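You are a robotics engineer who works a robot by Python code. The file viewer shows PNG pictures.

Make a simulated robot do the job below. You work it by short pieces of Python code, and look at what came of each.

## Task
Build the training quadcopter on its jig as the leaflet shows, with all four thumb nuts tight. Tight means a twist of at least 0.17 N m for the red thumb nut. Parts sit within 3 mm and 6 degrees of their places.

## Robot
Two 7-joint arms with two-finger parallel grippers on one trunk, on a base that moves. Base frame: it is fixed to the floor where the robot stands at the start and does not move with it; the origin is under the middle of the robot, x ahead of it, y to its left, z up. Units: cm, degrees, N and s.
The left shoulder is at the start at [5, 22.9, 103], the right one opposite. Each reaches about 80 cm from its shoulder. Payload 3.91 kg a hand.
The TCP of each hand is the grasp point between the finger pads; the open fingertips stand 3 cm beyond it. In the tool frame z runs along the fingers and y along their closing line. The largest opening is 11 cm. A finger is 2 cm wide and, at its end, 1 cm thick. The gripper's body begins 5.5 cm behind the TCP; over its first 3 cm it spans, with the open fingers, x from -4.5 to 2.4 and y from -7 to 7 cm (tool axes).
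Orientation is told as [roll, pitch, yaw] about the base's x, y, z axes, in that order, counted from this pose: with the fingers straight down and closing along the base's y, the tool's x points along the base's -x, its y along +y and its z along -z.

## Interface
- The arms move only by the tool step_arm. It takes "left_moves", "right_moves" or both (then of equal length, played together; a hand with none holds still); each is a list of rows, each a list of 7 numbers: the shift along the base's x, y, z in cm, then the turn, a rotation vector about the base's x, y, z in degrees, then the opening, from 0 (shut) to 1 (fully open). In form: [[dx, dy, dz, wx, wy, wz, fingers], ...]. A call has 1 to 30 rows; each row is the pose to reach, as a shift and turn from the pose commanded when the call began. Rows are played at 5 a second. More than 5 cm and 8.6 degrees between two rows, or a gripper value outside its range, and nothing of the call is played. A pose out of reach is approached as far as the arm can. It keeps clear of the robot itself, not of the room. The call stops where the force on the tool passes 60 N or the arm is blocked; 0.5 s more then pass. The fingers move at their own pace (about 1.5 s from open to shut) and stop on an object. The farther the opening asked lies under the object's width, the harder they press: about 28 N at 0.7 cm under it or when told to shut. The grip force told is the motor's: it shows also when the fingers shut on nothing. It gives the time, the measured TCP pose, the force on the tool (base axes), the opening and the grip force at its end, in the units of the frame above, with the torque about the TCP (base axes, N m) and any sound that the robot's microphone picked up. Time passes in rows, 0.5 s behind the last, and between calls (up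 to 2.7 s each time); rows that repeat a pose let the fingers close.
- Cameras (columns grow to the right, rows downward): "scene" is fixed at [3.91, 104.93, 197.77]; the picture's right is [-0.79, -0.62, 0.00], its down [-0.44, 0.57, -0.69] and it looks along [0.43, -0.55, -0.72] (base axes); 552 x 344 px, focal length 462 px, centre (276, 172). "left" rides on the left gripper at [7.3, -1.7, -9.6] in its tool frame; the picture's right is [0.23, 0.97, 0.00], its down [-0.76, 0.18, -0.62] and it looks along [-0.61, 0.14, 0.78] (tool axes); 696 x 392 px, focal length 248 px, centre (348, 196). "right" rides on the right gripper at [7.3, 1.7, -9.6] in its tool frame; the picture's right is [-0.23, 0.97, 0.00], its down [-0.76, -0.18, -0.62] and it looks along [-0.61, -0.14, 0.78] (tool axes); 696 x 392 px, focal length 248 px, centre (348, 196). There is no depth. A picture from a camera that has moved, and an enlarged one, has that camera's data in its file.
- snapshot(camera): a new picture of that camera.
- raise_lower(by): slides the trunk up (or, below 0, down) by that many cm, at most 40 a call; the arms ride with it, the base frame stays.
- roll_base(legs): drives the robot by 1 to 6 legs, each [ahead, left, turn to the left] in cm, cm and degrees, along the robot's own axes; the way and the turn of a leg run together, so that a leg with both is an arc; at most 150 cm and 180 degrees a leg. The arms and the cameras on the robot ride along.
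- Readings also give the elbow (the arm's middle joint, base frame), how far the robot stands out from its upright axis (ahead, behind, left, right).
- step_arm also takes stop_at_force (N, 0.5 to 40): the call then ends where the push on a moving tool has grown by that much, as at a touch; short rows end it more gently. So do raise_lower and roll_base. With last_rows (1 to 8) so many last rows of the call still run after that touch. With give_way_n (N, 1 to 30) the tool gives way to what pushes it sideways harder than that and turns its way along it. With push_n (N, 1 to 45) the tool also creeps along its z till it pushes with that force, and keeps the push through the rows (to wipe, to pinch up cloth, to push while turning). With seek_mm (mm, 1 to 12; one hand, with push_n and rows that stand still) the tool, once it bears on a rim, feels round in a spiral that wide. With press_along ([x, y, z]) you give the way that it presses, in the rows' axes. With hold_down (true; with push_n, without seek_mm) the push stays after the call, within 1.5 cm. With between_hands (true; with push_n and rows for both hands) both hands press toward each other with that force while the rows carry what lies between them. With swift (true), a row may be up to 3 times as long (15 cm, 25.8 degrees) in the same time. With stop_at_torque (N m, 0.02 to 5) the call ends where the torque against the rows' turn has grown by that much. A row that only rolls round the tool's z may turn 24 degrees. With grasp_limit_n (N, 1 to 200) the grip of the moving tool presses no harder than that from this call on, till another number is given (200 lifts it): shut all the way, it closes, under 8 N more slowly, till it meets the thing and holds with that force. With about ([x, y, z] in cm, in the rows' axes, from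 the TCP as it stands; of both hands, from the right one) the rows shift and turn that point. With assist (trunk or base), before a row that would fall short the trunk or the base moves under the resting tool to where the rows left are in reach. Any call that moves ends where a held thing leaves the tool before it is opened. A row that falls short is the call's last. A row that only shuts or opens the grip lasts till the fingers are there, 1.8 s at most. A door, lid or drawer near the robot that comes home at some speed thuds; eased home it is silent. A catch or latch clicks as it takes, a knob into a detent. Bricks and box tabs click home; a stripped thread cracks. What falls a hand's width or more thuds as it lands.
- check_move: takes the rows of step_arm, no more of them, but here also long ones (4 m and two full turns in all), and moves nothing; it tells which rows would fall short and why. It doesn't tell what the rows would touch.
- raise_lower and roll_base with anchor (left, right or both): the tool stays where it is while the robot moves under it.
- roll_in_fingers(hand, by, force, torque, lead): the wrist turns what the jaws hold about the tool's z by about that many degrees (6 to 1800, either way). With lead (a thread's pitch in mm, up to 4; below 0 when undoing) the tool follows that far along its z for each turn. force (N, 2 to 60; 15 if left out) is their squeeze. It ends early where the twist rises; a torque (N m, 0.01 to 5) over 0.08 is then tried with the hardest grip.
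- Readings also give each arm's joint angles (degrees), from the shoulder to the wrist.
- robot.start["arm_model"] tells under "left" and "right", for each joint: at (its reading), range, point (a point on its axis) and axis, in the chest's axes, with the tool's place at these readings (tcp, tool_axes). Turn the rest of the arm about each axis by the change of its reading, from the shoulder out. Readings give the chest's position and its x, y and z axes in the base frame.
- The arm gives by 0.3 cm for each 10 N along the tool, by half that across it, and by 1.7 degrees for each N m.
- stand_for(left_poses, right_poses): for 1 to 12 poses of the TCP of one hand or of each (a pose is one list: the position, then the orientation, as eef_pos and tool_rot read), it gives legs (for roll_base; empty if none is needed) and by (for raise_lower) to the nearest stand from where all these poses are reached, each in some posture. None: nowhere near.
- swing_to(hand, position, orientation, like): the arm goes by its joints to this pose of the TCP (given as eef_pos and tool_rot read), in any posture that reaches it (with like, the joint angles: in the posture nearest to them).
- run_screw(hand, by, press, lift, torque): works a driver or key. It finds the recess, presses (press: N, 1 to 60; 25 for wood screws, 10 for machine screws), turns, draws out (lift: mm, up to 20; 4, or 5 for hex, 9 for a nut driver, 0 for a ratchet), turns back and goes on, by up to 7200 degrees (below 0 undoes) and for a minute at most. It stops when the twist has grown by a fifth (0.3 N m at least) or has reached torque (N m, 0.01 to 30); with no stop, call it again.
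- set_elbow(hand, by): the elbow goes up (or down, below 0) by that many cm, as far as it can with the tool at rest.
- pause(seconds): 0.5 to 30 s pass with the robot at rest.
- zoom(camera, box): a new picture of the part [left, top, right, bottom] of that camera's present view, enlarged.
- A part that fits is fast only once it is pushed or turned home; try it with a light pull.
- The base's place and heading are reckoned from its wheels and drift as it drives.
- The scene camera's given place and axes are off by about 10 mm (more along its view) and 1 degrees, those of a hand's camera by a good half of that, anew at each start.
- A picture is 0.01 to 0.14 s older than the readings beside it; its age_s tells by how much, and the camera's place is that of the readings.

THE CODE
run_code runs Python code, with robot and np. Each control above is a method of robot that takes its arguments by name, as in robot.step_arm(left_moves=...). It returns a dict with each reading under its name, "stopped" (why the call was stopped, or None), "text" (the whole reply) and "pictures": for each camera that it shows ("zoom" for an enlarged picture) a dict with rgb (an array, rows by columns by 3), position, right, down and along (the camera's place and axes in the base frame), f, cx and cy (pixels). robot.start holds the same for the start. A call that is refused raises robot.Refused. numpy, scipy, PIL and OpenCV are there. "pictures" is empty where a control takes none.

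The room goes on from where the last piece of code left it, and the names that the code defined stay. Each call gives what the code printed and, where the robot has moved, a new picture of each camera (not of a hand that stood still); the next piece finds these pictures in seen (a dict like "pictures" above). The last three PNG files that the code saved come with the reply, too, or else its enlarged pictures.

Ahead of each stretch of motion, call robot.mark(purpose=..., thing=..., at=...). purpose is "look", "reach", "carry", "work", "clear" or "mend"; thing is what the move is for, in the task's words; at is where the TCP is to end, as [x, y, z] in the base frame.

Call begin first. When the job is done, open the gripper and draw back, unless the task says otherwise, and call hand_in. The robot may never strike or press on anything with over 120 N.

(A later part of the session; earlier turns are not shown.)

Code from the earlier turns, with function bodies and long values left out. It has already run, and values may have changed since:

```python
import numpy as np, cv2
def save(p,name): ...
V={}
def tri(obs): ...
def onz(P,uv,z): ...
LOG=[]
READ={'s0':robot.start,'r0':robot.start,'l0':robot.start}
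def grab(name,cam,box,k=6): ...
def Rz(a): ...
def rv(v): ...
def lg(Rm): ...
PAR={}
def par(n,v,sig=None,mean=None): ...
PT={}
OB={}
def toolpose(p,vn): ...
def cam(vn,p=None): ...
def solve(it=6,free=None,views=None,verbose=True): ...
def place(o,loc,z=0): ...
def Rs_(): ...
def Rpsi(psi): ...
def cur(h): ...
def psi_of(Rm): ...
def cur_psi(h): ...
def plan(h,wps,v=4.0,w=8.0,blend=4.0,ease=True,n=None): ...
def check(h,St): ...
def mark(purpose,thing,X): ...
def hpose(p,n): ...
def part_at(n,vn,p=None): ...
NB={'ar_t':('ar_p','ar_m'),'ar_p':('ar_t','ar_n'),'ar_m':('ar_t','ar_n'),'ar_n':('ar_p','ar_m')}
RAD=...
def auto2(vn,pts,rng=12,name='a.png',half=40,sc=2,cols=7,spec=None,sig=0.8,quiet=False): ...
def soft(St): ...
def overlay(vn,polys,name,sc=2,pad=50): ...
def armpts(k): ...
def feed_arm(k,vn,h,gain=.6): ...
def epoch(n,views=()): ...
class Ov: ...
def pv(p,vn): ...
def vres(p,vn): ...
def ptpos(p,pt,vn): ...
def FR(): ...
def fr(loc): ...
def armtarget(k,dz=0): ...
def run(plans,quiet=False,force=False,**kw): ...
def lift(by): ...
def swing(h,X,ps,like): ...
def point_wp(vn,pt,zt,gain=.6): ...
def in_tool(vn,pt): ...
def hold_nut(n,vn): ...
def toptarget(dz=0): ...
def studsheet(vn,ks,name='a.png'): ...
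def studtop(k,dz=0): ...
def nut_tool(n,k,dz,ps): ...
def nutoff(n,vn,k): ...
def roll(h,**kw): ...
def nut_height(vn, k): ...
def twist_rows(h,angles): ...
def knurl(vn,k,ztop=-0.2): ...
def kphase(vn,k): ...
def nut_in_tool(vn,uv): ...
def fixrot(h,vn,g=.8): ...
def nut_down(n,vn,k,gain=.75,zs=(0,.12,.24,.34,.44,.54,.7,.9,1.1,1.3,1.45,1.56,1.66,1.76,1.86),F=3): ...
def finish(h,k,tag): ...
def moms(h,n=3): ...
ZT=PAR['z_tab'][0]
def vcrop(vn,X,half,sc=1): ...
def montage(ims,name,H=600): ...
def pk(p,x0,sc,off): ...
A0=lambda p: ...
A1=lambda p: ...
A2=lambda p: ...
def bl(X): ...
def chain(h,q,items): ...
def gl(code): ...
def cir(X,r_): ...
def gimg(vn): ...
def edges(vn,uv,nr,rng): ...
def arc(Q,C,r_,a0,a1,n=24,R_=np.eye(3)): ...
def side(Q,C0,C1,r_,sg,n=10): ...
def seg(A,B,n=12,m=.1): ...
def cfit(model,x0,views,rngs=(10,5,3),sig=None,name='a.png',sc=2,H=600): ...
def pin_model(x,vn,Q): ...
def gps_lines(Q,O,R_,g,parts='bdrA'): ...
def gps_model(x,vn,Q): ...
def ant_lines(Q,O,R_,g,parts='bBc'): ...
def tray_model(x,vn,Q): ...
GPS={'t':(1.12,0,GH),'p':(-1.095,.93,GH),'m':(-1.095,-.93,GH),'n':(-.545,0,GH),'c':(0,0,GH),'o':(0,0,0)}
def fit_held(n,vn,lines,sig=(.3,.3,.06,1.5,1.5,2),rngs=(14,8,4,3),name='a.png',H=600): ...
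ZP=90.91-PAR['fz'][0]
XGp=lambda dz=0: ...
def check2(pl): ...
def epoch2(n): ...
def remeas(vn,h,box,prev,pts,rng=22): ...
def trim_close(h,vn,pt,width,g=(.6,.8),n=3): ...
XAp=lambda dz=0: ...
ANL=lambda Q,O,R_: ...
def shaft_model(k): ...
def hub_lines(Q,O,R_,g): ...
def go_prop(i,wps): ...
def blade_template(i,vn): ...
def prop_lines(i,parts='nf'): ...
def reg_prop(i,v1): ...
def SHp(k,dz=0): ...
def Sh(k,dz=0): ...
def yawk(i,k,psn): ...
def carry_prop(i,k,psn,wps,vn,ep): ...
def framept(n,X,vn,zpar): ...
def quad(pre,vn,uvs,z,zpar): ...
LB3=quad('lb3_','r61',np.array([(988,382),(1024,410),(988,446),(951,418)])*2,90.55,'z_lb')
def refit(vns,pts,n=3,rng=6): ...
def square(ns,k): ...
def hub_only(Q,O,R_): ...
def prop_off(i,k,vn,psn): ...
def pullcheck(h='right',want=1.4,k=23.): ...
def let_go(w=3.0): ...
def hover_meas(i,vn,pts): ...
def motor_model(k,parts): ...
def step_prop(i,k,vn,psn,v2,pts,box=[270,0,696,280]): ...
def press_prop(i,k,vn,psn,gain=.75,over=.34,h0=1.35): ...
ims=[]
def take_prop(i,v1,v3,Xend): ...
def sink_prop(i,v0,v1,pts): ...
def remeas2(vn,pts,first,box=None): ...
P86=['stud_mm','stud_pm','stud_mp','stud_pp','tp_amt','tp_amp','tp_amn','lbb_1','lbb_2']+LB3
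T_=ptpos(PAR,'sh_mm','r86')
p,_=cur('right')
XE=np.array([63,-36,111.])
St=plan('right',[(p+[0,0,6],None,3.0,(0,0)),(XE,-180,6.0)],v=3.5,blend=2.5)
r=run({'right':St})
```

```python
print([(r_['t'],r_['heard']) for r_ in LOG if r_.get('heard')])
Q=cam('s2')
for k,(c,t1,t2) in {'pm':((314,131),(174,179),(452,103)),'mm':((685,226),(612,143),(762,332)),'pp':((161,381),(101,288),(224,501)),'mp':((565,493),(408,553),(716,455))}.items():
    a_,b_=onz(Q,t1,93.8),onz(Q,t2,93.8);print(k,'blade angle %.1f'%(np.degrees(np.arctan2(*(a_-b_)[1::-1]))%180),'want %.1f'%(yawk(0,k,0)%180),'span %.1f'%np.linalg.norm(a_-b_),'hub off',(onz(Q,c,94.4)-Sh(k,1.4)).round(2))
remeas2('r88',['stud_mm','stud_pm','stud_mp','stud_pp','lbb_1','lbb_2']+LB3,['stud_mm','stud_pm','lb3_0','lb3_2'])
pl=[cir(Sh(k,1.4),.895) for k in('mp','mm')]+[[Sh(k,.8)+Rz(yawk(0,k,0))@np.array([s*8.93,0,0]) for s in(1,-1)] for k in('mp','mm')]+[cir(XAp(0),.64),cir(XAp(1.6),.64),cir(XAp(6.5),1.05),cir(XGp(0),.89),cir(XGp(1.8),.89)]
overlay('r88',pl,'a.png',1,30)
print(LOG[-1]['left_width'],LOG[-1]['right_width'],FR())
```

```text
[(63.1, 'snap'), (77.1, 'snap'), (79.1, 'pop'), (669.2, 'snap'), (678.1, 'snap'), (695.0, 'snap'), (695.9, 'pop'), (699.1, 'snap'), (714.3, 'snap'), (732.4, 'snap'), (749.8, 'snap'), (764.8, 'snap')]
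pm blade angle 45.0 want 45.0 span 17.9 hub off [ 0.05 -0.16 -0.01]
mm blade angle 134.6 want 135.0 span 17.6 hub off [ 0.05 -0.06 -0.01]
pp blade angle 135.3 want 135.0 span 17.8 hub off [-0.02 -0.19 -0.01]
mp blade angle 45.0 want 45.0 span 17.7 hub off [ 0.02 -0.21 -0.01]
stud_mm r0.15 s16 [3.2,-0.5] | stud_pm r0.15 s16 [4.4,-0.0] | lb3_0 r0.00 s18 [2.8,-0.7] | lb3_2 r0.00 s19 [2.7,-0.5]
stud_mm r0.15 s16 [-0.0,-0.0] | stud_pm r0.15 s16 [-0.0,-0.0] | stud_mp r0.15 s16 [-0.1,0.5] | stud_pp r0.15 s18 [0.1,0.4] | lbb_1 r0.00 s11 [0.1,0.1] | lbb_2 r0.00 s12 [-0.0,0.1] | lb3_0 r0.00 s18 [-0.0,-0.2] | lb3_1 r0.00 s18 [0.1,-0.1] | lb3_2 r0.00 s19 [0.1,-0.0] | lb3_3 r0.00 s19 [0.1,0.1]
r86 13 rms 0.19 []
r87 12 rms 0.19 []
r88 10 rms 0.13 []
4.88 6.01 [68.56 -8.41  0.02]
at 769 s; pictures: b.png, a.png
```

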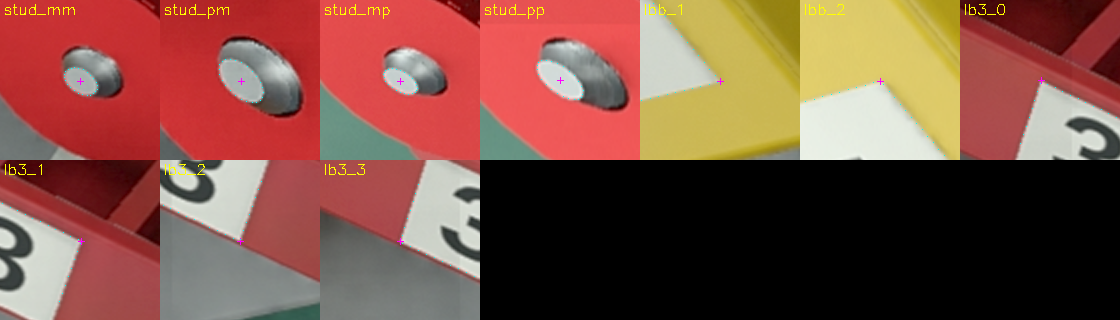

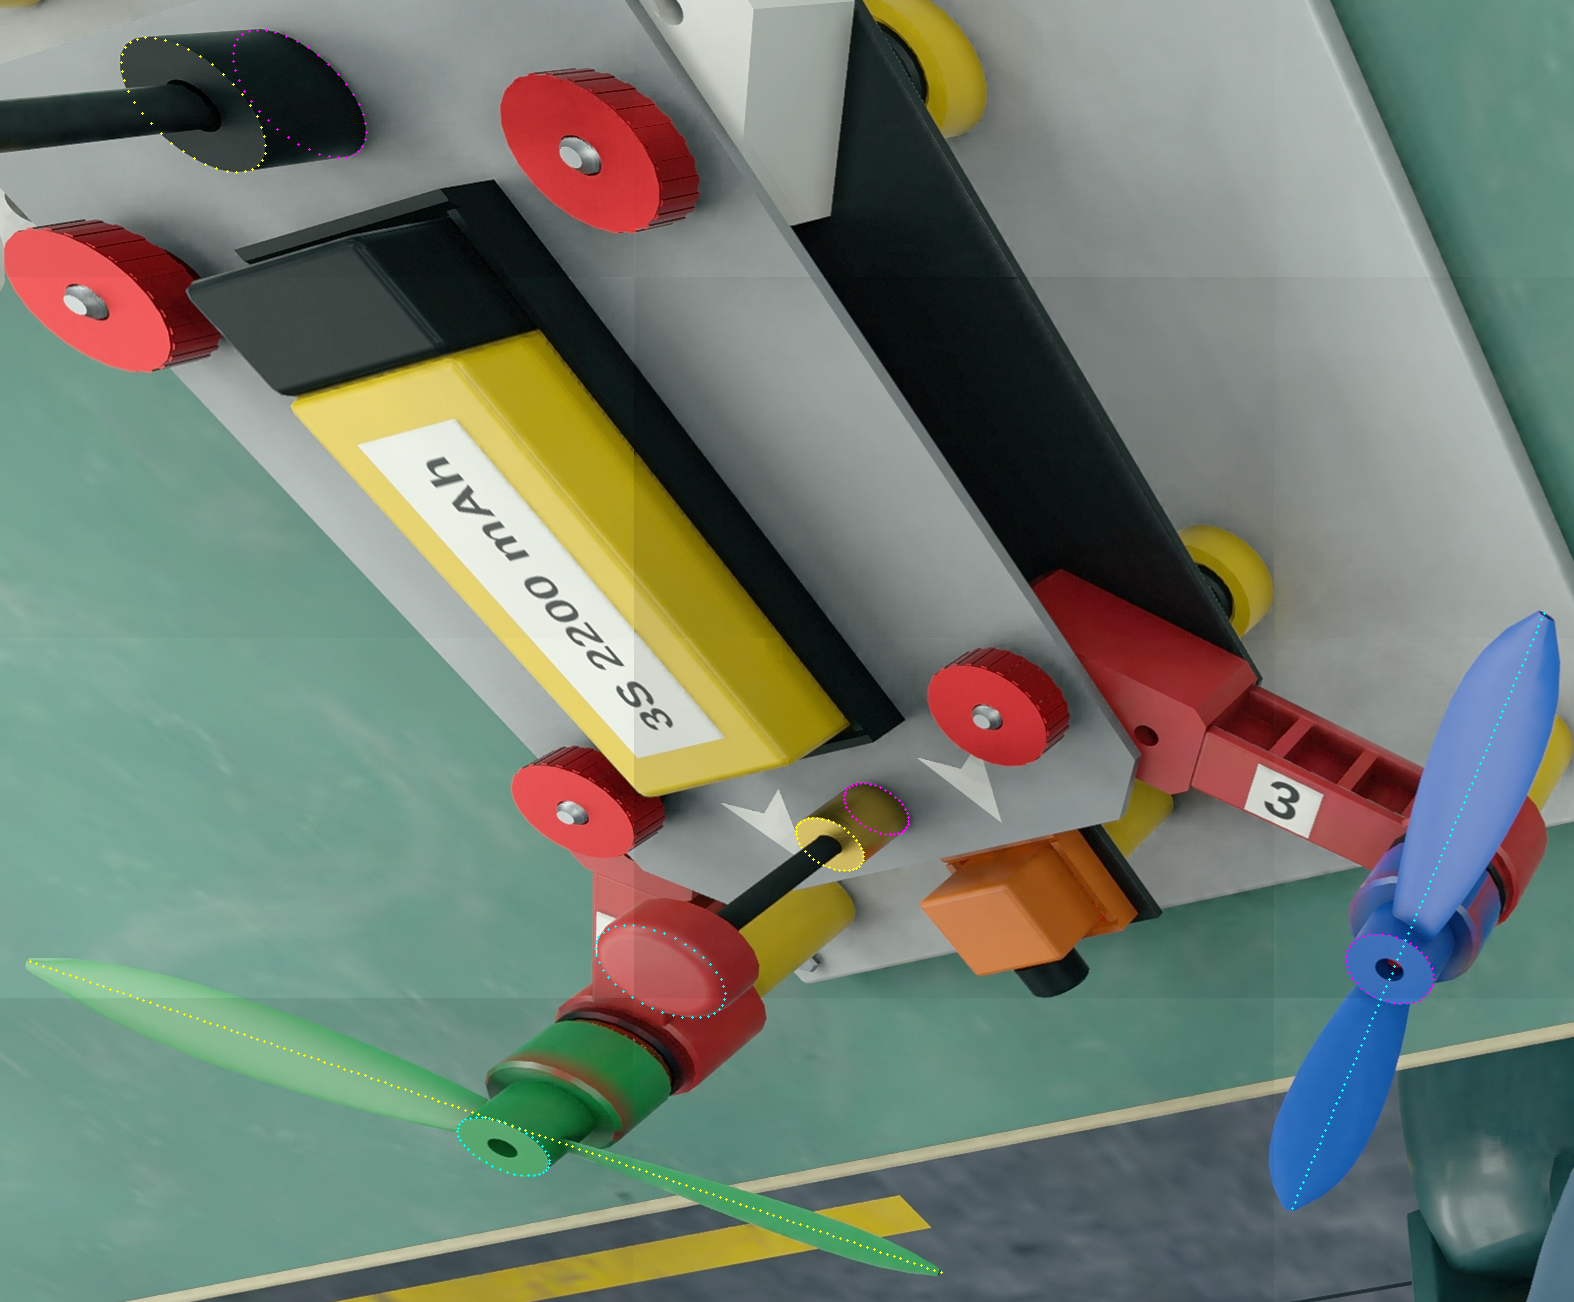

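```python
for j,r_ in enumerate(LOG):
    if 55<r_['t']<92:
        print(j,r_['t'],'heard',r_.get('heard'),'| stop',(r_['stopped'] or '')[:40])
        for h in('left','right'): print('     ',h,r_[h+'_eef_pos'],'w',r_[h+'_width'],'g',r_[h+'_finger_force'],'F',r_[h+'_wrist_force'],r_.get(h+'_mean force'))
print([(vn,READ[vn]['t']) for vn in V if vn in READ and 55<READ[vn]['t']<100])
```

```text
19 55.1 heard None | stop 
      left [68.35, 11.1, 92.19] w 4.51 g 22.3 F [-0.2, -1.2, 1.2] None
      right [73.48, -11.7, 99.96] w 2.29 g 28.2 F [1.1, 0.6, -0.3] None
20 55.6 heard None | stop 
      left [68.27, 11.06, 92.07] w 5.76 g 0.1 F [0.1, -0.2, 0.0] [0.15, 0.13, 0.65]
      right [73.48, -11.69, 99.95] w 2.29 g 27.8 F [0.8, -0.5, -0.8] [-0.25, 0.22, -0.11]
21 60.7 heard None | stop 
      left [46.66, 60.7, 90.47] w 4.62 g 0.0 F [0.5, -0.1, -0.9] None
      right [58.18, 8.17, 93.32] w 2.29 g 27.9 F [0.3, 0.1, 1.0] None
22 63.1 heard snap | stop 
      left [46.66, 60.7, 90.47] w 4.62 g 0.1 F [0.3, 0.5, 0.7] None
      right [58.36, 8.27, 92.18] w 2.29 g 28.0 F [1.9, 1.1, 4.7] None
23 63.8 heard None | stop 
      left [46.67, 60.72, 90.46] w 4.62 g 0.1 F [0.0, -0.1, 1.0] [0.21, 0.06, 0.05]
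      right [58.37, 8.27, 92.19] w 2.29 g 27.9 F [1.2, 1.4, -2.1] [2.36, 1.86, -2.33]
24 64.4 heard None | stop 
      left [46.67, 60.7, 90.47] w 4.62 g 0.1 F [1.1, 0.2, -0.8] [0.01, -0.06, 0.14]
      right [58.32, 8.12, 92.4] w 3.5 g 0.2 F [0.2, -0.3, -0.1] [0.8, 0.61, -0.9]
25 67.2 heard None | stop 
      left [46.76, 60.63, 85.82] w 4.62 g 0.1 F [-0.5, -1.0, 0.8] None
      right [67.96, 11.14, 93.79] w 0.41 g 0.1 F [0.7, -1.0, -0.8] None
26 69.0 heard None | stop 
      left [46.73, 60.61, 85.82] w 4.62 g 0.1 F [-0.1, 0.6, -0.3] None
      right [68.01, 11.17, 93.02] w 0.46 g 0.4 F [-3.0, 0.1, 8.9] None
27 74.9 heard None | stop 
      left [77.36, 13.41, 92.97] w 2.9 g 27.3 F [1.0, -0.1, 0.3] None
      right [101.06, -33.88, 91.53] w 4.16 g 0.0 F [-0.6, 0.9, 0.0] None
28 77.1 heard snap | stop 
      left [77.23, 13.67, 91.78] w 2.9 g 27.5 F [-1.3, -1.8, 3.7] None
      right [101.01, -33.9, 91.5] w 4.16 g 0.0 F [0.2, -1.4, -0.2] None
29 77.8 heard None | stop 
      left [77.24, 13.66, 91.78] w 2.9 g 27.6 F [-2.3, -1.4, 0.5] [-2.18, -1.86, 1.14]
      right [101.02, -33.89, 91.49] w 4.16 g 0.0 F [0.2, -0.3, -0.1] [-0.11, -0.08, 0.21]
30 78.5 heard None | stop 
      left [77.26, 13.67, 91.79] w 2.9 g 27.9 F [-2.2, -1.1, -2.7] [-1.56, -2.0, -1.74]
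      right [101.04, -33.89, 91.49] w 4.16 g 0.0 F [-0.3, 0.0, 0.1] [0.1, 0.18, -0.04]
31 79.1 heard pop | stop 
      left [77.33, 13.72, 91.97] w 4.09 g 0.0 F [-0.3, -0.2, 0.0] [-0.62, -0.74, -0.97]
      right [101.05, -33.87, 91.49] w 4.16 g 0.0 F [0.2, 0.7, 0.1] [0.15, -0.28, -0.01]
32 83.8 heard None | stop 
      left [58.5, 69.69, 91.57] w 4.09 g 0.0 F [0.1, -0.2, 1.2] None
      right [101.16, -33.75, 85.46] w 4.16 g 0.1 F [-0.1, 0.5, -0.6] None
33 84.7 heard None | stop 
      left [58.65, 69.74, 91.47] w 4.09 g 0.0 F [-0.1, 0.9, -0.5] [0.06, 0.19, -0.29]
      right [101.0, -33.83, 85.34] w 2.34 g 27.4 F [-0.1, 0.0, -0.7] [0.05, 0.2, 0.03]
34 90.2 heard None | stop 
      left [58.97, 69.51, 85.44] w 2.34 g 26.9 F [-0.7, -0.3, -1.2] None
      right [61.21, 14.96, 96.37] w 2.34 g 27.3 F [-0.1, 0.4, -1.1] None
[('l6', 55.1), ('r12', 60.7), ('l7', 60.7), ('r13', 63.1), ('l8', 69.0), ('l9', 74.9), ('r14', 74.9), ('l10', 77.1), ('r15', 84.7), ('l11', 84.7), ('r16', 90.2), ('r17', 94.1), ('l12', 94.1)]
at 769 s; pictures: none, as the robot has not moved
```

```python
print([(k,PAR[k]) for k in PAR if 'rx' in k.lower() or 'cam' in k.lower()])
print([k for k in PT if 'rx' in k.lower()])
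print({vn:[k for k in OB.get(vn,{}) if 'rx' in k.lower()] for vn in OB if any('rx' in k.lower() for k in OB[vn])})
for vn in('l9','l10'):
    t,Rt=toolpose(PAR,vn);p,B=part_at('rx',vn);F=pv(PAR,vn)['frame'];print(vn,'tool',t,psi_of(Rt),'rx',p,'in frame',Rz(-F[2])@(p-np.r_[F[:2],PAR['fz'][0]]),lg(B))
ims=[]
for vn in('r54','r80','r44','r48w'):
    c,o=vcrop(vn,fr((9.7,0,1.5)),260);print(vn,o,c.shape);im=np.zeros((520,520,3),np.uint8);im[:c.shape[0],:c.shape[1]]=c[:520,:520];ims.append(im)
save(np.vstack([np.hstack(ims[:2]),np.hstack(ims[2:])]),'a.png')
save(V['l10']['rgb'][::2,::2],'b.png')
```

```text
[('P_rx', array([61.17, 45.26, 83.66])), ('camd', array([1.04, 1.17, 2.57])), ('ocam', array([101.65, -28.69, -84.04])), ('h_ocam', array([-0.1 ,  0.14,  0.01, -0.12,  0.02,  0.03])), ('rxd', array([1.07, 1.49, 1.58])), ('rxl', array([0.61, 0.91])), ('rxb', array([61.21, 45.25,  4.27])), ('h_rxb', array([-0.18,  0.02, -0.01, -0.04,  0.  ,  0.1 ]))]
['rx', 'rxb_tpp', 'rxb_bpp', 'rxb_tpm', 'rxb_bpm', 'rxb_tmp', 'rxb_bmp', 'rxb_tmm', 'rxb_bmm', 'rxb_lpp', 'rxb_lpm', 'rxb_lmp', 'rxb_lmm', 'T:rxb_tpp', 'T:rxb_bpp', 'T:rxb_tpm', 'T:rxb_bpm', 'T:rxb_tmp', 'T:rxb_bmp', 'T:rxb_tmm', 'T:rxb_bmm', 'T:rxb_lpp', 'T:rxb_lpm', 'T:rxb_lmp', 'T:rxb_lmm']
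{'l0': ['rx'], 's0': ['rx'], 'r1': ['rx'], 'l1': ['rx'], 'l7': ['rxb_lmm', 'rxb_lmp', 'rxb_lpp', 'rxb_lpm', 'rxb_tmm', 'rxb_tmp', 'rxb_tpp', 'rxb_tpm', 'rxb_bmm', 'rxb_bmp'], 'l9': ['T:rxb_lpp', 'T:rxb_lpm', 'T:rxb_lmp', 'T:rxb_lmm'], 'l10': ['T:rxb_lpp', 'T:rxb_lpm', 'T:rxb_lmp', 'T:rxb_lmm']}
Traceback (most recent call last):
  File "code202", line 5, in <module>
    t,Rt=toolpose(PAR,vn);p,B=part_at('rx',vn);F=pv(PAR,vn)['frame'];print(vn,'tool',t,psi_of(Rt),'rx',p,'in frame',Rz(-F[2])@(p-np.r_[F[:2],PAR['fz'][0]]),lg(B))
                              ~~~~~~~^^^^^^^^^
  File "code25", line 14, in part_at
    p=p or PAR;t,Rt=toolpose(p,vn);a,B=hpose(p,n);return t+Rt@a,Rt@B
                                       ~~~~~^^^^^
  File "code25", line 6, in hpose
    t0_,R0_=HELD[n];d=p['h_'+n];return t0_+d[:3],rv(d[3:])@R0_
            ~~~~^^^
KeyError: 'rx'
at 769 s; pictures: none, as the robot has not moved
```

```python
for vn in('l9','l10'):
    t,Rt=toolpose(PAR,vn);p,B=part_at('rxb',vn);F=pv(PAR,vn)['frame'];print(vn,'tool',t,psi_of(Rt),'rx',p,'in frame',Rz(-F[2])@(p-np.r_[F[:2],PAR['fz'][0]]),lg(B),hpose(PAR,'rxb')[0],list(OB[vn]))
print([PT[k](PAR) for k in PT if k.startswith('rxb_l')],ZT)
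ims=[]
for vn in('r54','r80','r44','r48w'):
    c,o=vcrop(vn,fr((9.7,0,1.5)),260);print(vn,o,c.shape);im=np.zeros((520,520,3),np.uint8);im[:c.shape[0],:c.shape[1]]=c[:520,:520];ims.append(im)
save(np.vstack([np.hstack(ims[:2]),np.hstack(ims[2:])]),'a.png')
save(V['l10']['rgb'][::2,::2],'b.png')
```

```text
l9 tool [77.96 -8.51 92.92] 0.32986801305495395 rx [78.1  -8.51 89.13] in frame [ 9.53 -0.17  1.11] [0.19 0.14 0.36] [-0.13 -0.01  3.79] ['stud_pm', 'stud_pp', 'pin_pm', 'pin_pp', 'cu_pm', 'cu_pp', 'cv_pm', 'post_pm', 'post_pp', 'T:rxb_lpp', 'T:rxb_lpm', 'T:rxb_lmp', 'T:rxb_lmm']
l10 tool [77.87 -8.32 91.8 ] 0.22818577532720877 rx [78.01 -8.32 88.01] in frame [ 9.44  0.02 -0.01] [0.01 0.14 0.26] [-0.13 -0.01  3.79] ['stud_pm', 'stud_pp', 'pin_pm', 'pin_pp', 'cu_pm', 'cu_pp', 'cv_pm', 'T:rxb_lpp', 'T:rxb_lpm', 'T:rxb_lmp', 'T:rxb_lmm']
[array([61.75, 46.2 , 83.62]), array([61.88, 44.39, 83.62]), array([60.53, 46.11, 83.62]), array([60.67, 44.3 , 83.62])] 82.0338222477406
r54 (1418, 291) (520, 520, 3)
r80 (904, 193) (520, 520, 3)
r44 (1172, 0) (465, 520, 3)
r48w (1282, 332) (520, 520, 3)
at 769 s; pictures: a.png, b.png
```

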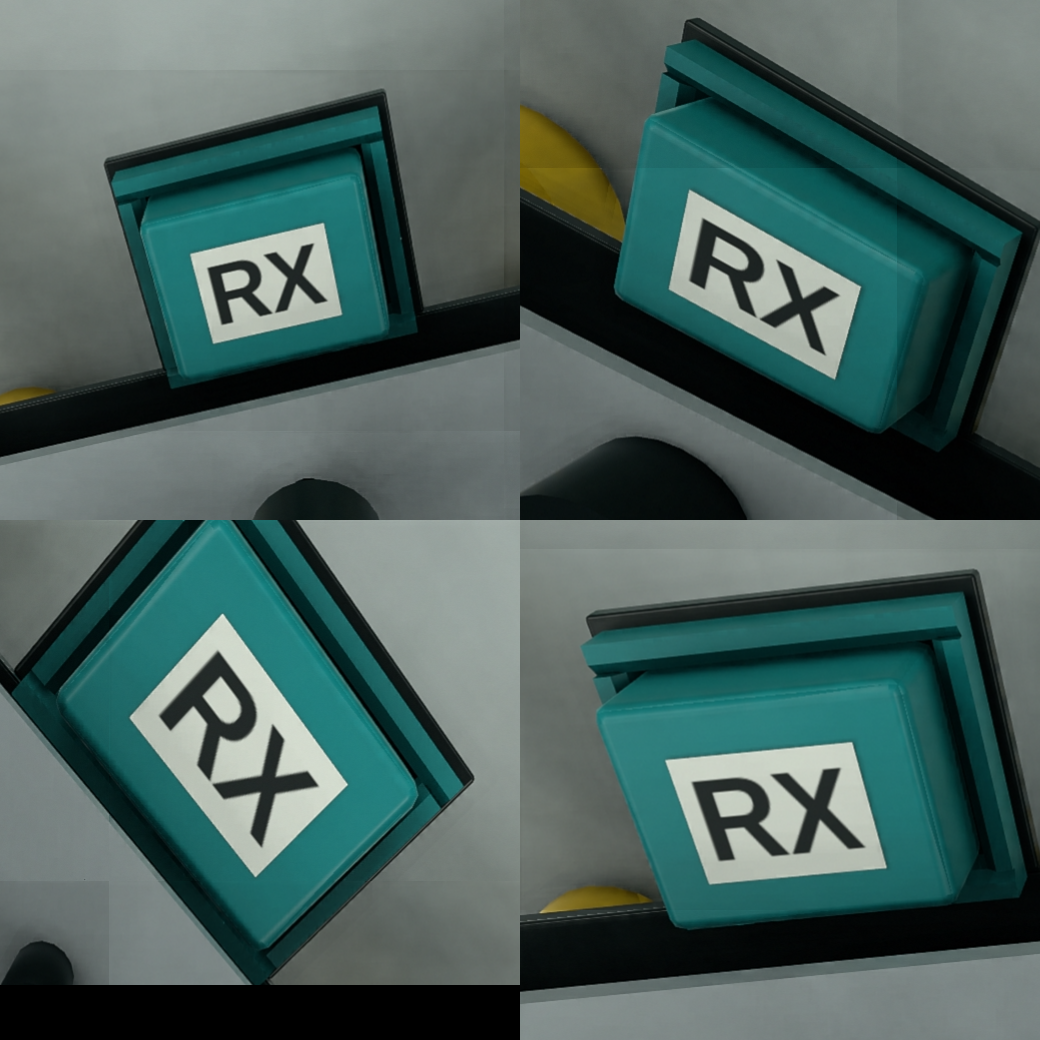

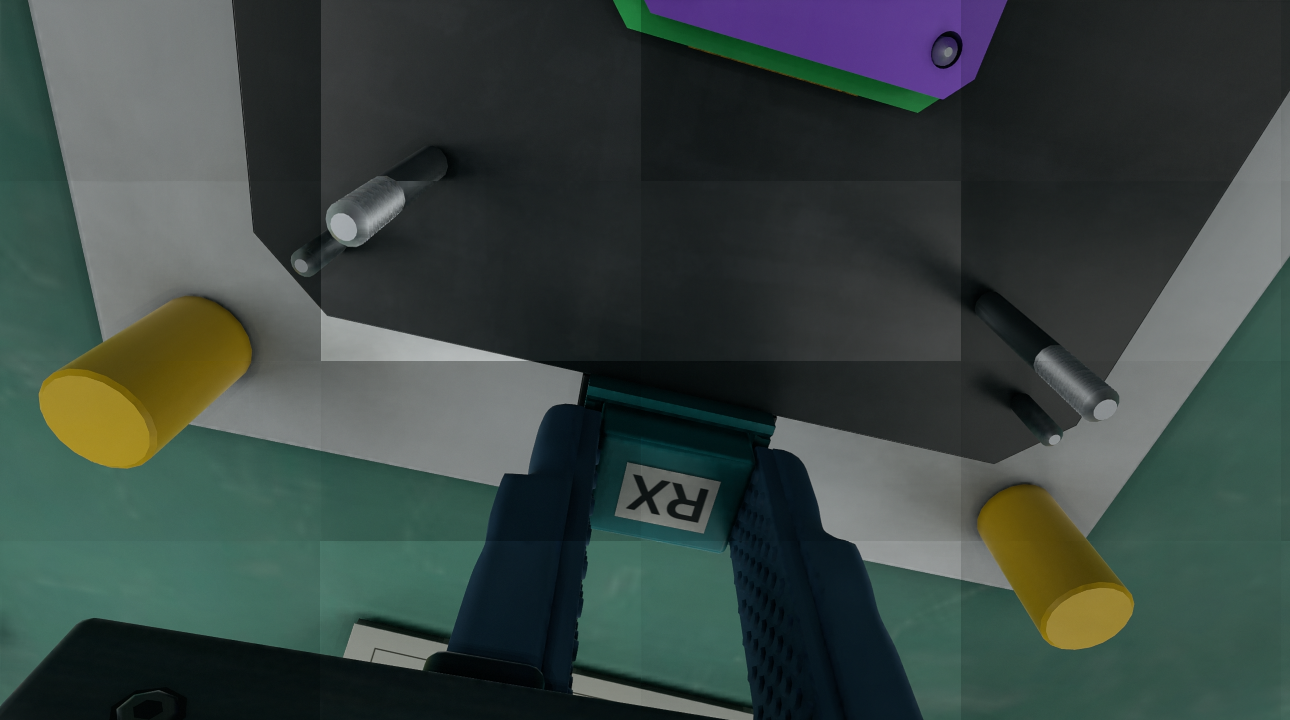

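```python
RXL=PAR['rxl'];RXH=PAR['rxd'][2]
def rx_lines(Q,O,R_):
    c=[O+R_@np.array([a*RXL[0],b*RXL[1],RXH]) for a,b in((1,1),(1,-1),(-1,-1),(-1,1))]
    return [seg(c[j],c[(j+1)%4],10,.12) for j in range(4)]
def rx_model(x,vn,Q):
    F=pv(PAR,vn)['frame'];return rx_lines(Q,place(F,x[:3],PAR['fz'][0]),Rz(F[2])@rv(x[3:]))
Qa,Qb=cam('r54'),cam('r80')
for ua,ub in(((191,254),(169,190)),((324,223),(341,287)),((342,316),(316,379)),((212,343),(149,289))):
    X,e=tri([(Qa,np.array(ua)+[1418,291]),(Qb,np.array(ub)+[904,193])]);F=pv(PAR,'r54')['frame'];print(Rz(-F[2])@(X-np.r_[F[:2],PAR['fz'][0]]),e)
for vs in(['r54','r80','r45','r82'],['r44','r45','r55'],['r80','r81','r56','r57']):
    RXP=cfit(rx_model,[9.44,.02,.1,0,0,0],vs,rngs=(14,8,4,3),name='a.png' if len(vs)==4 and vs[0]=='r54' else None,H=300)
```

```text
[10.08  0.87  1.91] [0.01, 0.01]
[10.05 -0.91  1.87] [0.01, 0.01]
[ 8.81 -0.88  1.76] [0.01, 0.01]
[8.86 0.91 1.83] [0.01, 0.01]
fit [9.43, 0.006, 0.153, -0.478, -0.576, -0.401] median px 0.26 n 160
fit [9.456, 0.036, 0.118, 0.696, -1.6, -0.414] median px 0.32 n 120
fit [9.446, -0.013, 0.181, -0.756, -0.69, -0.354] median px 0.20 n 160
at 769 s; pictures: a.png
```

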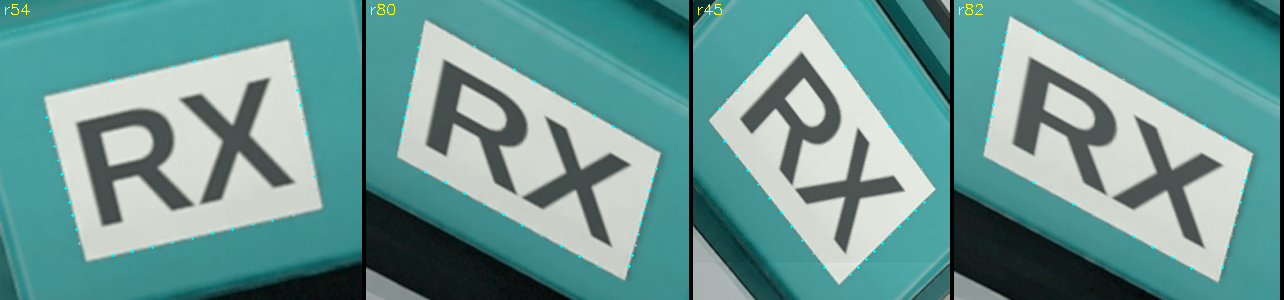

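```python
Qa,Qb,Qc=cam('r54'),cam('r80'),cam('r44')
def inF(X,vn='r54'):
    F=pv(PAR,vn)['frame'];return Rz(-F[2])@(X-np.r_[F[:2],PAR['fz'][0]])
for nm,ua,ub in(('wall top rear +y',(113,177),(145,52)),('wall top rear -y',(380,113),(493,246)),('wall foot rear -y',(378,105),(504,233)),('tab corner',(385,92),(519,222))):
    X,e=tri([(Qa,np.array(ua)+[1418,291]),(Qb,np.array(ub)+[904,193])]);print(nm,inF(X),e)
print('plate edge',inF(onz(Qa,np.array([300,396])+[1418,291],90.91)),inF(onz(Qb,np.array([200,396])+[904,193],90.91),'r80'),PAR.get('topd'))
def obstacles():
    P=[]
    for z in(6.8,7.4,8.0):
        for r_ in(2.15,1.4,.5): P+=[('gps',q) for q in cir(XGp(z),r_)]
    P+=[('gpsrod',XGp(z)+[.3,0,0]) for z in np.linspace(0,7,15)]+[('gpsbase',q) for q in cir(XGp(1.8),.9)]
    P+=[('ant',q) for q in cir(XAp(6.55),1.1)]
    for k in('pp','pm','mm','mp'):
        R_=Rz(yawk(0,k,0));P+=[('prop'+k,Sh(k,1.25 if abs(s)<8 else .95)+R_@np.array([s,w*(1 if abs(s)<7 else .4),0])) for s in np.linspace(-9,9,25) for w in(-1,0,1)]
        P+=[('hub'+k,q) for q in cir(Sh(k,1.4),.9)]+[('nut',q) for q in cir(studtop(k,-.2),1.15)]
    P+=[('plate',fr((8.05,y,ZP))) for y in np.linspace(-6,6,25)]
    for s in np.linspace(0,1,12):
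        for v in np.linspace(0,1,12): P.append(('board',(1-s)*((1-v)*np.array([90.2,-16.4,82])+v*np.array([93.6,25.6,82]))+s*((1-v)*np.array([105.3,-17.7,108])+v*np.array([108.7,24.4,108]))))
    return [p[0] for p in P],np.array([p[1] for p in P])
ON,OP=obstacles()
def clearance(s):
    Rt=rv([s[4],s[5],0])@Rpsi(s[3]);L=(OP-s[:3])@Rt;w=s[6]*11/2;out={}
    box=lambda lo,hi:np.linalg.norm(np.maximum(np.maximum(np.array(lo)-L,L-np.array(hi)),0),axis=1)
    for nm,d in(('finger',np.minimum(box([-1.05,w,-5.5],[1.05,w+1.8,3]),box([-1.05,-w-1.8,-5.5],[1.05,-w,3]))),('body',box([-4.5,-7,-8.5],[2.4,7,-5.5])),('back',box([-5,-7,-22],[5,7,-8.5])),('camera',np.linalg.norm(L-[8,1.85,-10.5],axis=1)-3.3)):
        j=d.argmin();out[nm]=(round(float(d[j]),2),ON[j])
    return out
for th in(18,20,22,24):
    ax=np.array([np.sin(np.radians(th)),0,np.cos(np.radians(th))]);X=fr((9.3,0,1.1))+3*ax
    print(th,X,clearance(np.r_[X,0,0,th,4./11]))
grab('s3','scene',[320,0,400,85]);grab('s4','scene',[275,175,345,270]);montage([V['s3']['rgb'],V['s4']['rgb']],'a.png',560)
```

```text
wall top rear +y [11.    1.7   1.09] [0.04, 0.04]
wall top rear -y [10.87 -1.88  0.52] [0.01, 0.01]
wall foot rear -y [10.9  -1.86  0.1 ] [0.01, 0.01]
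tab corner [11.03 -1.96 -0.05] [0.04, 0.04]
plate edge [ 8.27 -0.18  2.89] [ 8.57 -0.22  2.89] None
18 [78.79 -8.4  91.98] {'finger': (0.69, 'plate'), 'body': (0.71, 'gps'), 'back': (2.29, 'gps'), 'camera': (2.22, 'gps')}
20 [78.89 -8.4  91.94] {'finger': (0.73, 'plate'), 'body': (1.0, 'gps'), 'back': (2.41, 'gps'), 'camera': (2.34, 'gps')}
22 [78.98 -8.4  91.91] {'finger': (0.78, 'plate'), 'body': (1.06, 'proppm'), 'back': (2.54, 'gps'), 'camera': (2.44, 'gps')}
24 [79.08 -8.4  91.86] {'finger': (0.82, 'plate'), 'body': (0.8, 'proppm'), 'back': (2.69, 'gps'), 'camera': (2.5, 'gps')}
at 769 s; pictures: a.png
```

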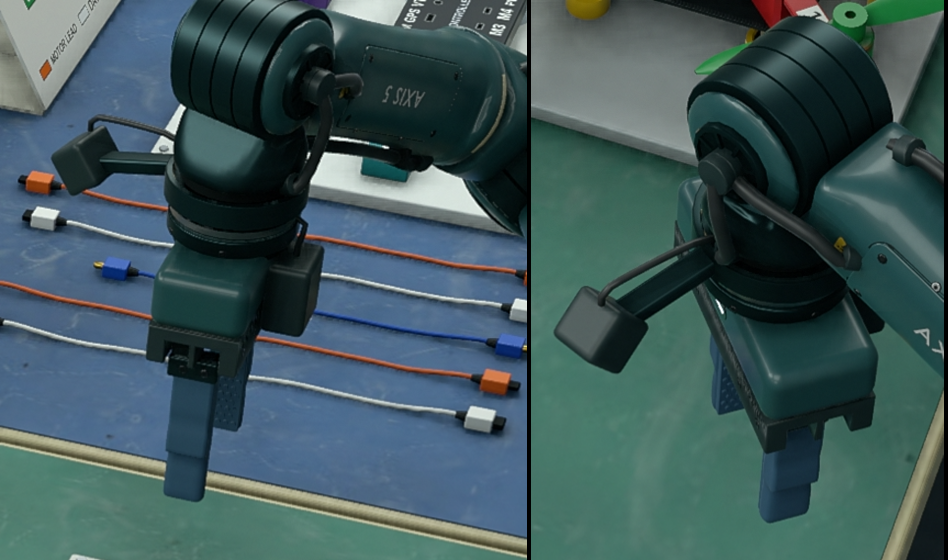

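```python
def edge_model(x,vn,Q):
    F=pv(PAR,vn)['frame'];return [seg(place(F,(x[0],-4,0),90.91-x[1]),place(F,(x[0],4,0),90.91-x[1]),20)]
print(cfit(edge_model,[8.1,.3],['r54','r80','r44'],rngs=(8,4,3),sig=[.5,.01],name=None))
TH=23.;AX=np.array([np.sin(np.radians(TH)),0,np.cos(np.radians(TH))])
XRX=fr((9.4,0,1.2))+3*AX;XH=XRX+4.5*AX;print(XRX,XH,cur_psi('right'))
St=plan('right',[([74,-19,108],-70,4.2,(0,3)),([XH[0]+.6,XH[1],104],-4,4.2,(0,12)),(XH+[.3,0,3],0,4.2,(0,20)),(XH,0,4.2,(0,TH))],v=2.5,w=8,blend=2)
print(len(St),check('right',St))
for s in St[8:]: print(s[:6].round(1),clearance(s))
print(check('right',np.vstack([St[::2],St[-1:],plan('right',[(XRX,0,4.2,(0,TH))],n=1)])))
```

```text
fit [8.236, 0.015] median px 0.14 n 62
[8.24 0.01]
[79.13 -8.4  91.99] [80.89 -8.4  96.13] -180.00109190495746
27 every row is in reach
[  69.4  -26.1  109.3 -115.8    0.     1.7] {'finger': (12.03, 'proppm'), 'body': (20.33, 'proppm'), 'back': (21.95, 'gps'), 'camera': (19.32, 'gps')}
[  70.2  -24.9  109.  -107.9    0.     2. ] {'finger': (11.63, 'proppm'), 'body': (20.04, 'proppm'), 'back': (21.1, 'gps'), 'camera': (18.43, 'gps')}
[ 71.  -23.6 108.8 -99.9   0.    2.2] {'finger': (11.4, 'proppm'), 'body': (18.97, 'gps'), 'back': (20.21, 'gps'), 'camera': (17.73, 'gps')}
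[ 71.8 -22.4 108.6 -91.9   0.    2.4] {'finger': (11.17, 'proppm'), 'body': (17.83, 'gps'), 'back': (19.34, 'gps'), 'camera': (17.19, 'gps')}
[ 72.6 -21.2 108.4 -84.    0.    2.6] {'finger': (10.94, 'proppm'), 'body': (16.76, 'gps'), 'back': (18.56, 'gps'), 'camera': (16.79, 'gps')}
[ 73.4 -19.9 108.1 -76.    0.    2.9] {'finger': (9.67, 'gps'), 'body': (15.8, 'gps'), 'back': (17.92, 'gps'), 'camera': (16.49, 'gps')}
[ 74.2 -18.7 107.8 -68.    0.    3.4] {'finger': (8.25, 'gps'), 'body': (14.93, 'gps'), 'back': (17.35, 'gps'), 'camera': (16.18, 'gps')}
[ 75.1 -17.4 107.4 -60.1   0.    4.3] {'finger': (6.93, 'gps'), 'body': (14.13, 'gps'), 'back': (16.81, 'gps'), 'camera': (15.84, 'gps')}
[ 76.  -16.1 106.9 -52.2   0.    5.4] {'finger': (5.76, 'gps'), 'body': (13.46, 'gps'), 'back': (16.33, 'gps'), 'camera': (15.49, 'gps')}
[ 76.9 -14.9 106.4 -44.3   0.    6.5] {'finger': (4.85, 'gps'), 'body': (12.94, 'gps'), 'back': (15.91, 'gps'), 'camera': (15.17, 'gps')}
[ 77.8 -13.6 106.  -36.4   0.    7.6] {'finger': (4.21, 'gps'), 'body': (12.53, 'gps'), 'back': (15.53, 'gps'), 'camera': (14.87, 'gps')}
[ 78.7 -12.3 105.5 -28.5   0.    8.7] {'finger': (3.77, 'gps'), 'body': (12.18, 'gps'), 'back': (15.18, 'gps'), 'camera': (14.58, 'gps')}
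[ 79.6 -11.1 105.  -20.6   0.    9.7] {'finger': (3.45, 'gps'), 'body': (11.86, 'gps'), 'back': (14.86, 'gps'), 'camera': (14.3, 'gps')}
[ 80.5  -9.8 104.5 -12.7   0.   10.8] {'finger': (3.38, 'gps'), 'body': (11.57, 'gps'), 'back': (14.57, 'gps'), 'camera': (14.01, 'gps')}
[ 81.3  -8.7 103.4  -5.1   0.   12.9] {'finger': (3.08, 'gps'), 'body': (10.71, 'gps'), 'back': (13.71, 'gps'), 'camera': (13.17, 'gps')}
[ 81.3  -8.4 101.   -1.5   0.   17. ] {'finger': (2.35, 'gps'), 'body': (8.59, 'gps'), 'back': (11.56, 'gps'), 'camera': (11.12, 'gps')}
[81.1 -8.4 98.5 -0.1  0.  20.5] {'finger': (2.51, 'gps'), 'body': (6.45, 'gps'), 'back': (9.35, 'gps'), 'camera': (8.92, 'gps')}
[81.  -8.4 96.9  0.   0.  22.3] {'finger': (2.87, 'gps'), 'body': (5.14, 'gps'), 'back': (7.91, 'gps'), 'camera': (7.43, 'gps')}
[80.9 -8.4 96.1  0.   0.  23. ] {'finger': (3.07, 'gps'), 'body': (4.6, 'gps'), 'back': (7.25, 'gps'), 'camera': (6.73, 'gps')}
every row is in reach
at 769 s; pictures: scene
```

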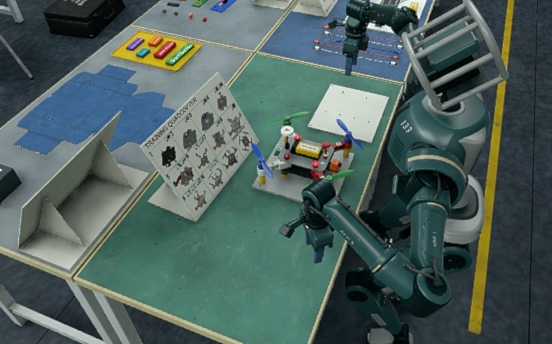

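```python
mark('mend','receiver',XRX)
r=run({'right':soft(St)},stop_at_force=None) if 0 else run({'right':soft(St)})
epoch2('o')
grab('r89','right',[0,0,696,280]);cam('r89');save(V['r89']['rgb'][::3,::3],'a.png')
```

```text
t=775.2 stopped=None chest z 110.31
 right: T [80.99 -8.51 96.28] psi -0.2 dpos [ 0.1  -0.11  0.15] drot [ 0.09 -0.3  -0.26] F [-0.38  0.11  0.3 ] M [-0.03 -0.03  0.  ] w 4.2 g 0.0
   q [92.7, 1.8, -87.0, 40.4, -73.3, 109.3, -130.0] elbow [ 65.92 -28.92 111.73]
   right joints allow a turn about the tool's z of : [310.0, -40.0]
at 775 s; pictures: scene, right, a.png
```

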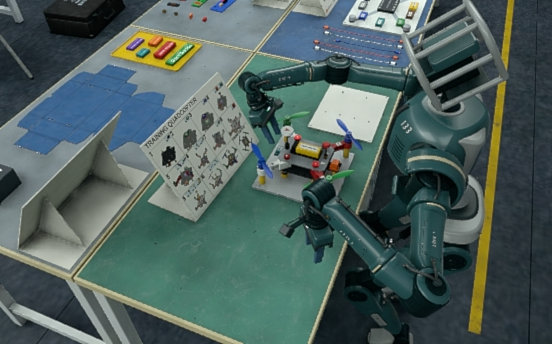

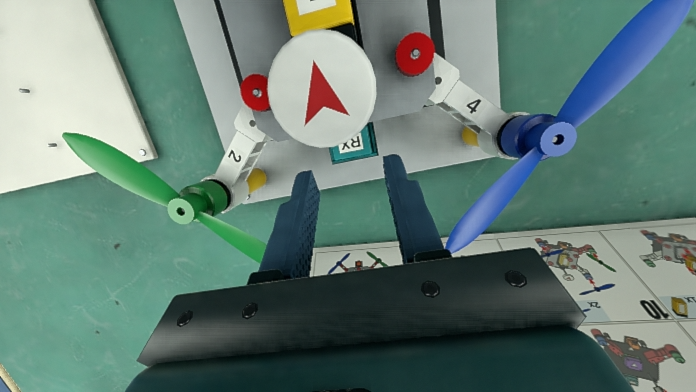

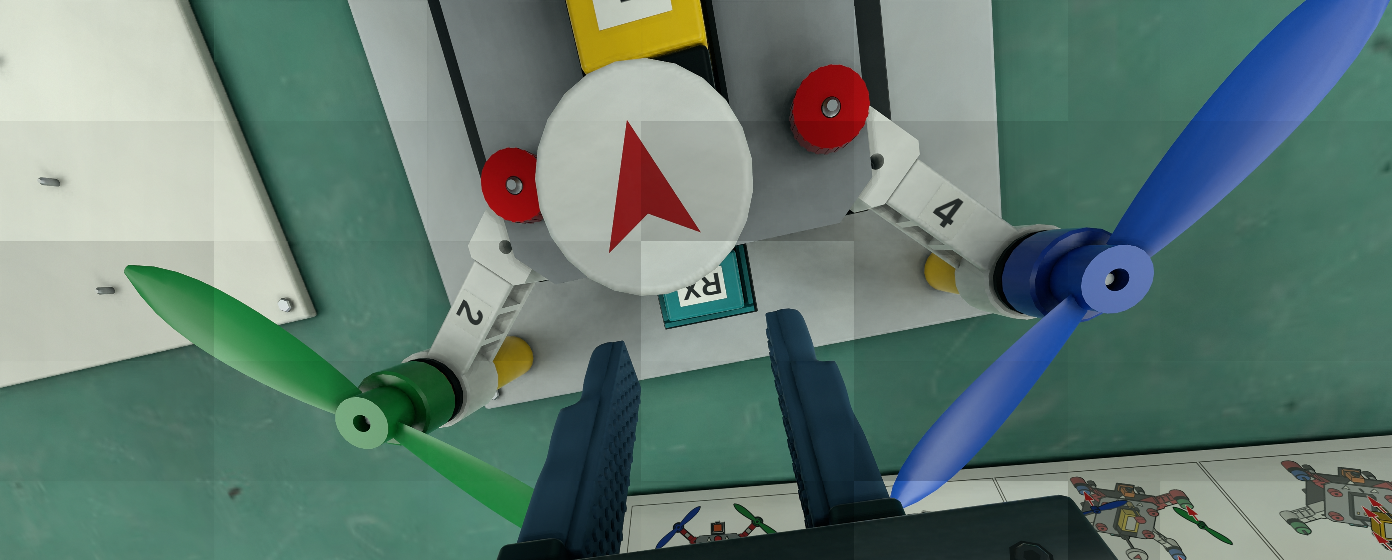

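```python
RAD['hb_']=([.293],1)
for k in('pp','pm'): PT['hb_'+k]=lambda p,k=k:place(p['frame'],(p['S_'+k][0],p['S_'+k][1],p['z_sh'][0]+.304),p['fz'][0])
par('gpsF',[6.83,.03,180,ZP+8.0],[.08,.08,1,.05])
for k,f in GPS.items():
    PT['gF_'+k]=lambda p,f=f:place(p['frame'],place(p['gpsF'][:3],(f[0],f[1],0),p['gpsF'][3]),p['fz'][0])
for k,nb in {'t':'pm','p':'tn','m':'tn','n':'pm'}.items(): NB['gF_'+k]=['gF_'+j for j in nb]
GF4=['gF_t','gF_p','gF_m','gF_n']
remeas2('r89',['stud_pp','stud_pm','hl_pp','hl_pm','hb_pp','hb_pm'],['stud_pp','stud_pm','hb_pp','hb_pm'])
auto2('r89',GF4,rng=14,name='c.png');solve(3);print(PAR['gpsF'],PAR['df_o'])
t,Rt=toolpose(PAR,'r89');print('tool',t,'tool-cmd',t-cur('right')[0],lg(Rt@cur('right')[1].T),'tip',inF(t+3*Rt[:,2],'r89'))
O=fr((9.44,0,.16));Rr=Rz(FR()[2]-.4)
overlay('r89',[[O+Rr@np.array([a*RXL[0],b*RXL[1],RXH]) for a,b in((1,1),(1,-1),(-1,-1),(-1,1),(1,1))],[O+Rr@np.array([a*RXL[0],b*RXL[1],RXH-.16]) for a,b in((1,1),(1,-1),(-1,-1),(-1,1),(1,1))]],'a.png',3,70)
```

```text
stud_pp r0.15 s15 [3.8,4.6] | stud_pm r0.15 s14 [7.1,5.3] | hb_pp r0.29 s17 [5.6,1.8] | hb_pm r0.29 s20 [7.6,4.3]
stud_pp r0.15 s15 [-0.5,-0.0] | stud_pm r0.15 s14 [0.6,-0.1] | hl_pp r0.24 s13 [-0.2,-0.5] | hl_pm r0.24 s14 [0.5,-0.5] | hb_pp r0.29 s17 [0.2,-0.0] | hb_pm r0.29 s20 [-0.2,-0.0]
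r87 12 rms 0.19 []
r88 10 rms 0.12 []
r89 6 rms 0.35 []
gF_t r0.00 s19 [-0.7,5.3] | gF_p r0.00 s19 [0.3,1.7] | gF_m r0.00 s19 [-2.6,1.1] | gF_n r0.00 s19 [-0.2,2.0]
r87 12 rms 0.19 []
r88 10 rms 0.12 []
r89 10 rms 0.38 []
[  6.84   0.01 180.13  10.82] [ 0.   -0.   -0.23]
tool [80.94 -8.52 96.28] tool-cmd [ 0.06 -0.12  0.16] [ 0.07 -0.17 -0.19] tip [11.21 -0.14  5.5 ]
at 775 s; pictures: b.png, c.png, a.png
```

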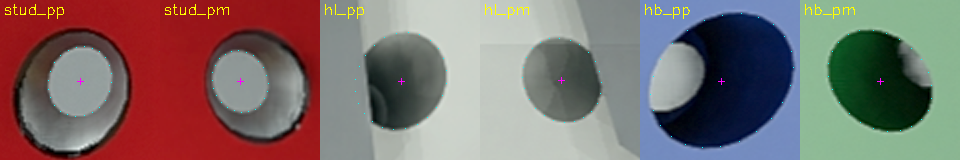

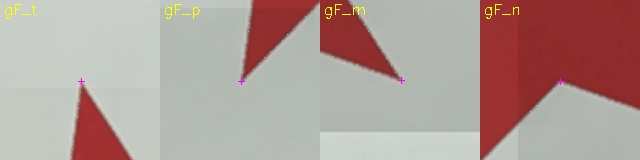

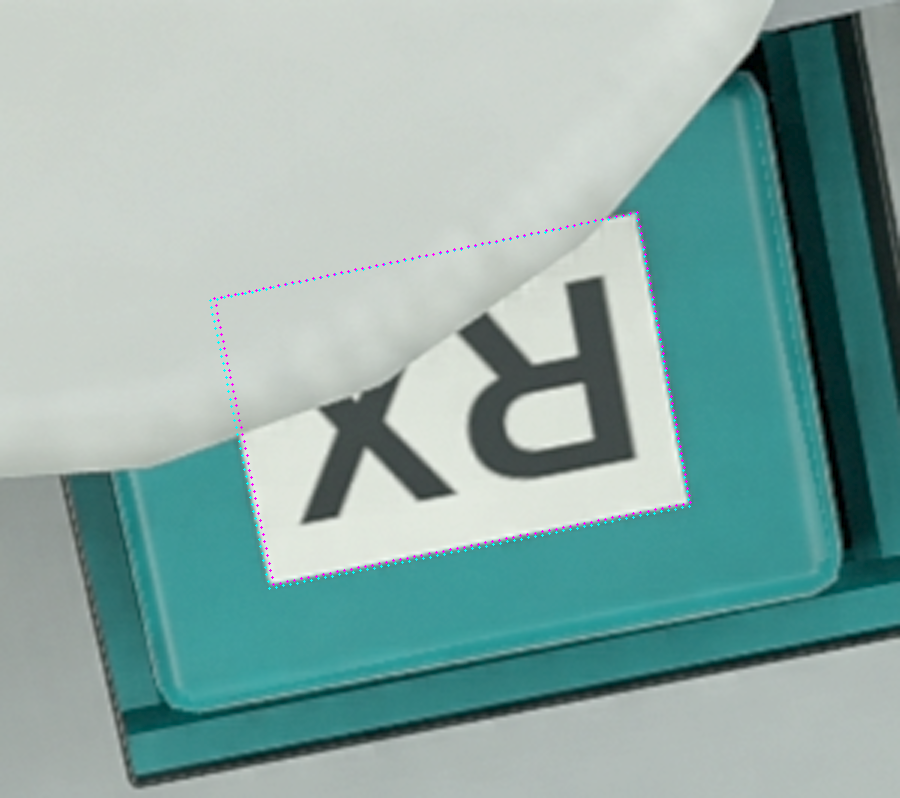

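```python
XRX=fr((9.42,0.005,1.2))+3*AX;t,Rt=toolpose(PAR,'r89');pc,_=cur('right')
wr=XRX-(t-pc)*.7
St=plan('right',[(wr,0,4.0,(0,TH))],v=.7)
print([clearance(s) for s in St[-1:]])
r=run({'right':St},stop_at_force=4)
PRX=['stud_pp','hl_pp','hb_pp','hb_pm']
grab('r90','right',[0,0,696,280]);cam('r90');save(V['r90']['rgb'][::3,::3],'a.png')
```

```text
[{'finger': (0.89, 'plate'), 'body': (0.92, 'proppm'), 'back': (2.64, 'gps'), 'camera': (2.46, 'gps')}]
t=777.9 stopped=None chest z 110.31
 right: T [79.11 -8.38 91.95] psi -0.1 dpos [-0.02 -0.08  0.08] drot [-0.09 -0.3  -0.08] F [ 0.78 -1.27  0.6 ] M [-0.01 -0.03 -0.01] w 4.02 g 0.0
   q [88.2, 5.6, -87.8, 50.1, -74.3, 104.1, -125.5] elbow [ 66.58 -31.01 109.32]
   right joints allow a turn about the tool's z of : [310.0, -40.0]
at 778 s; pictures: scene, right, a.png
```

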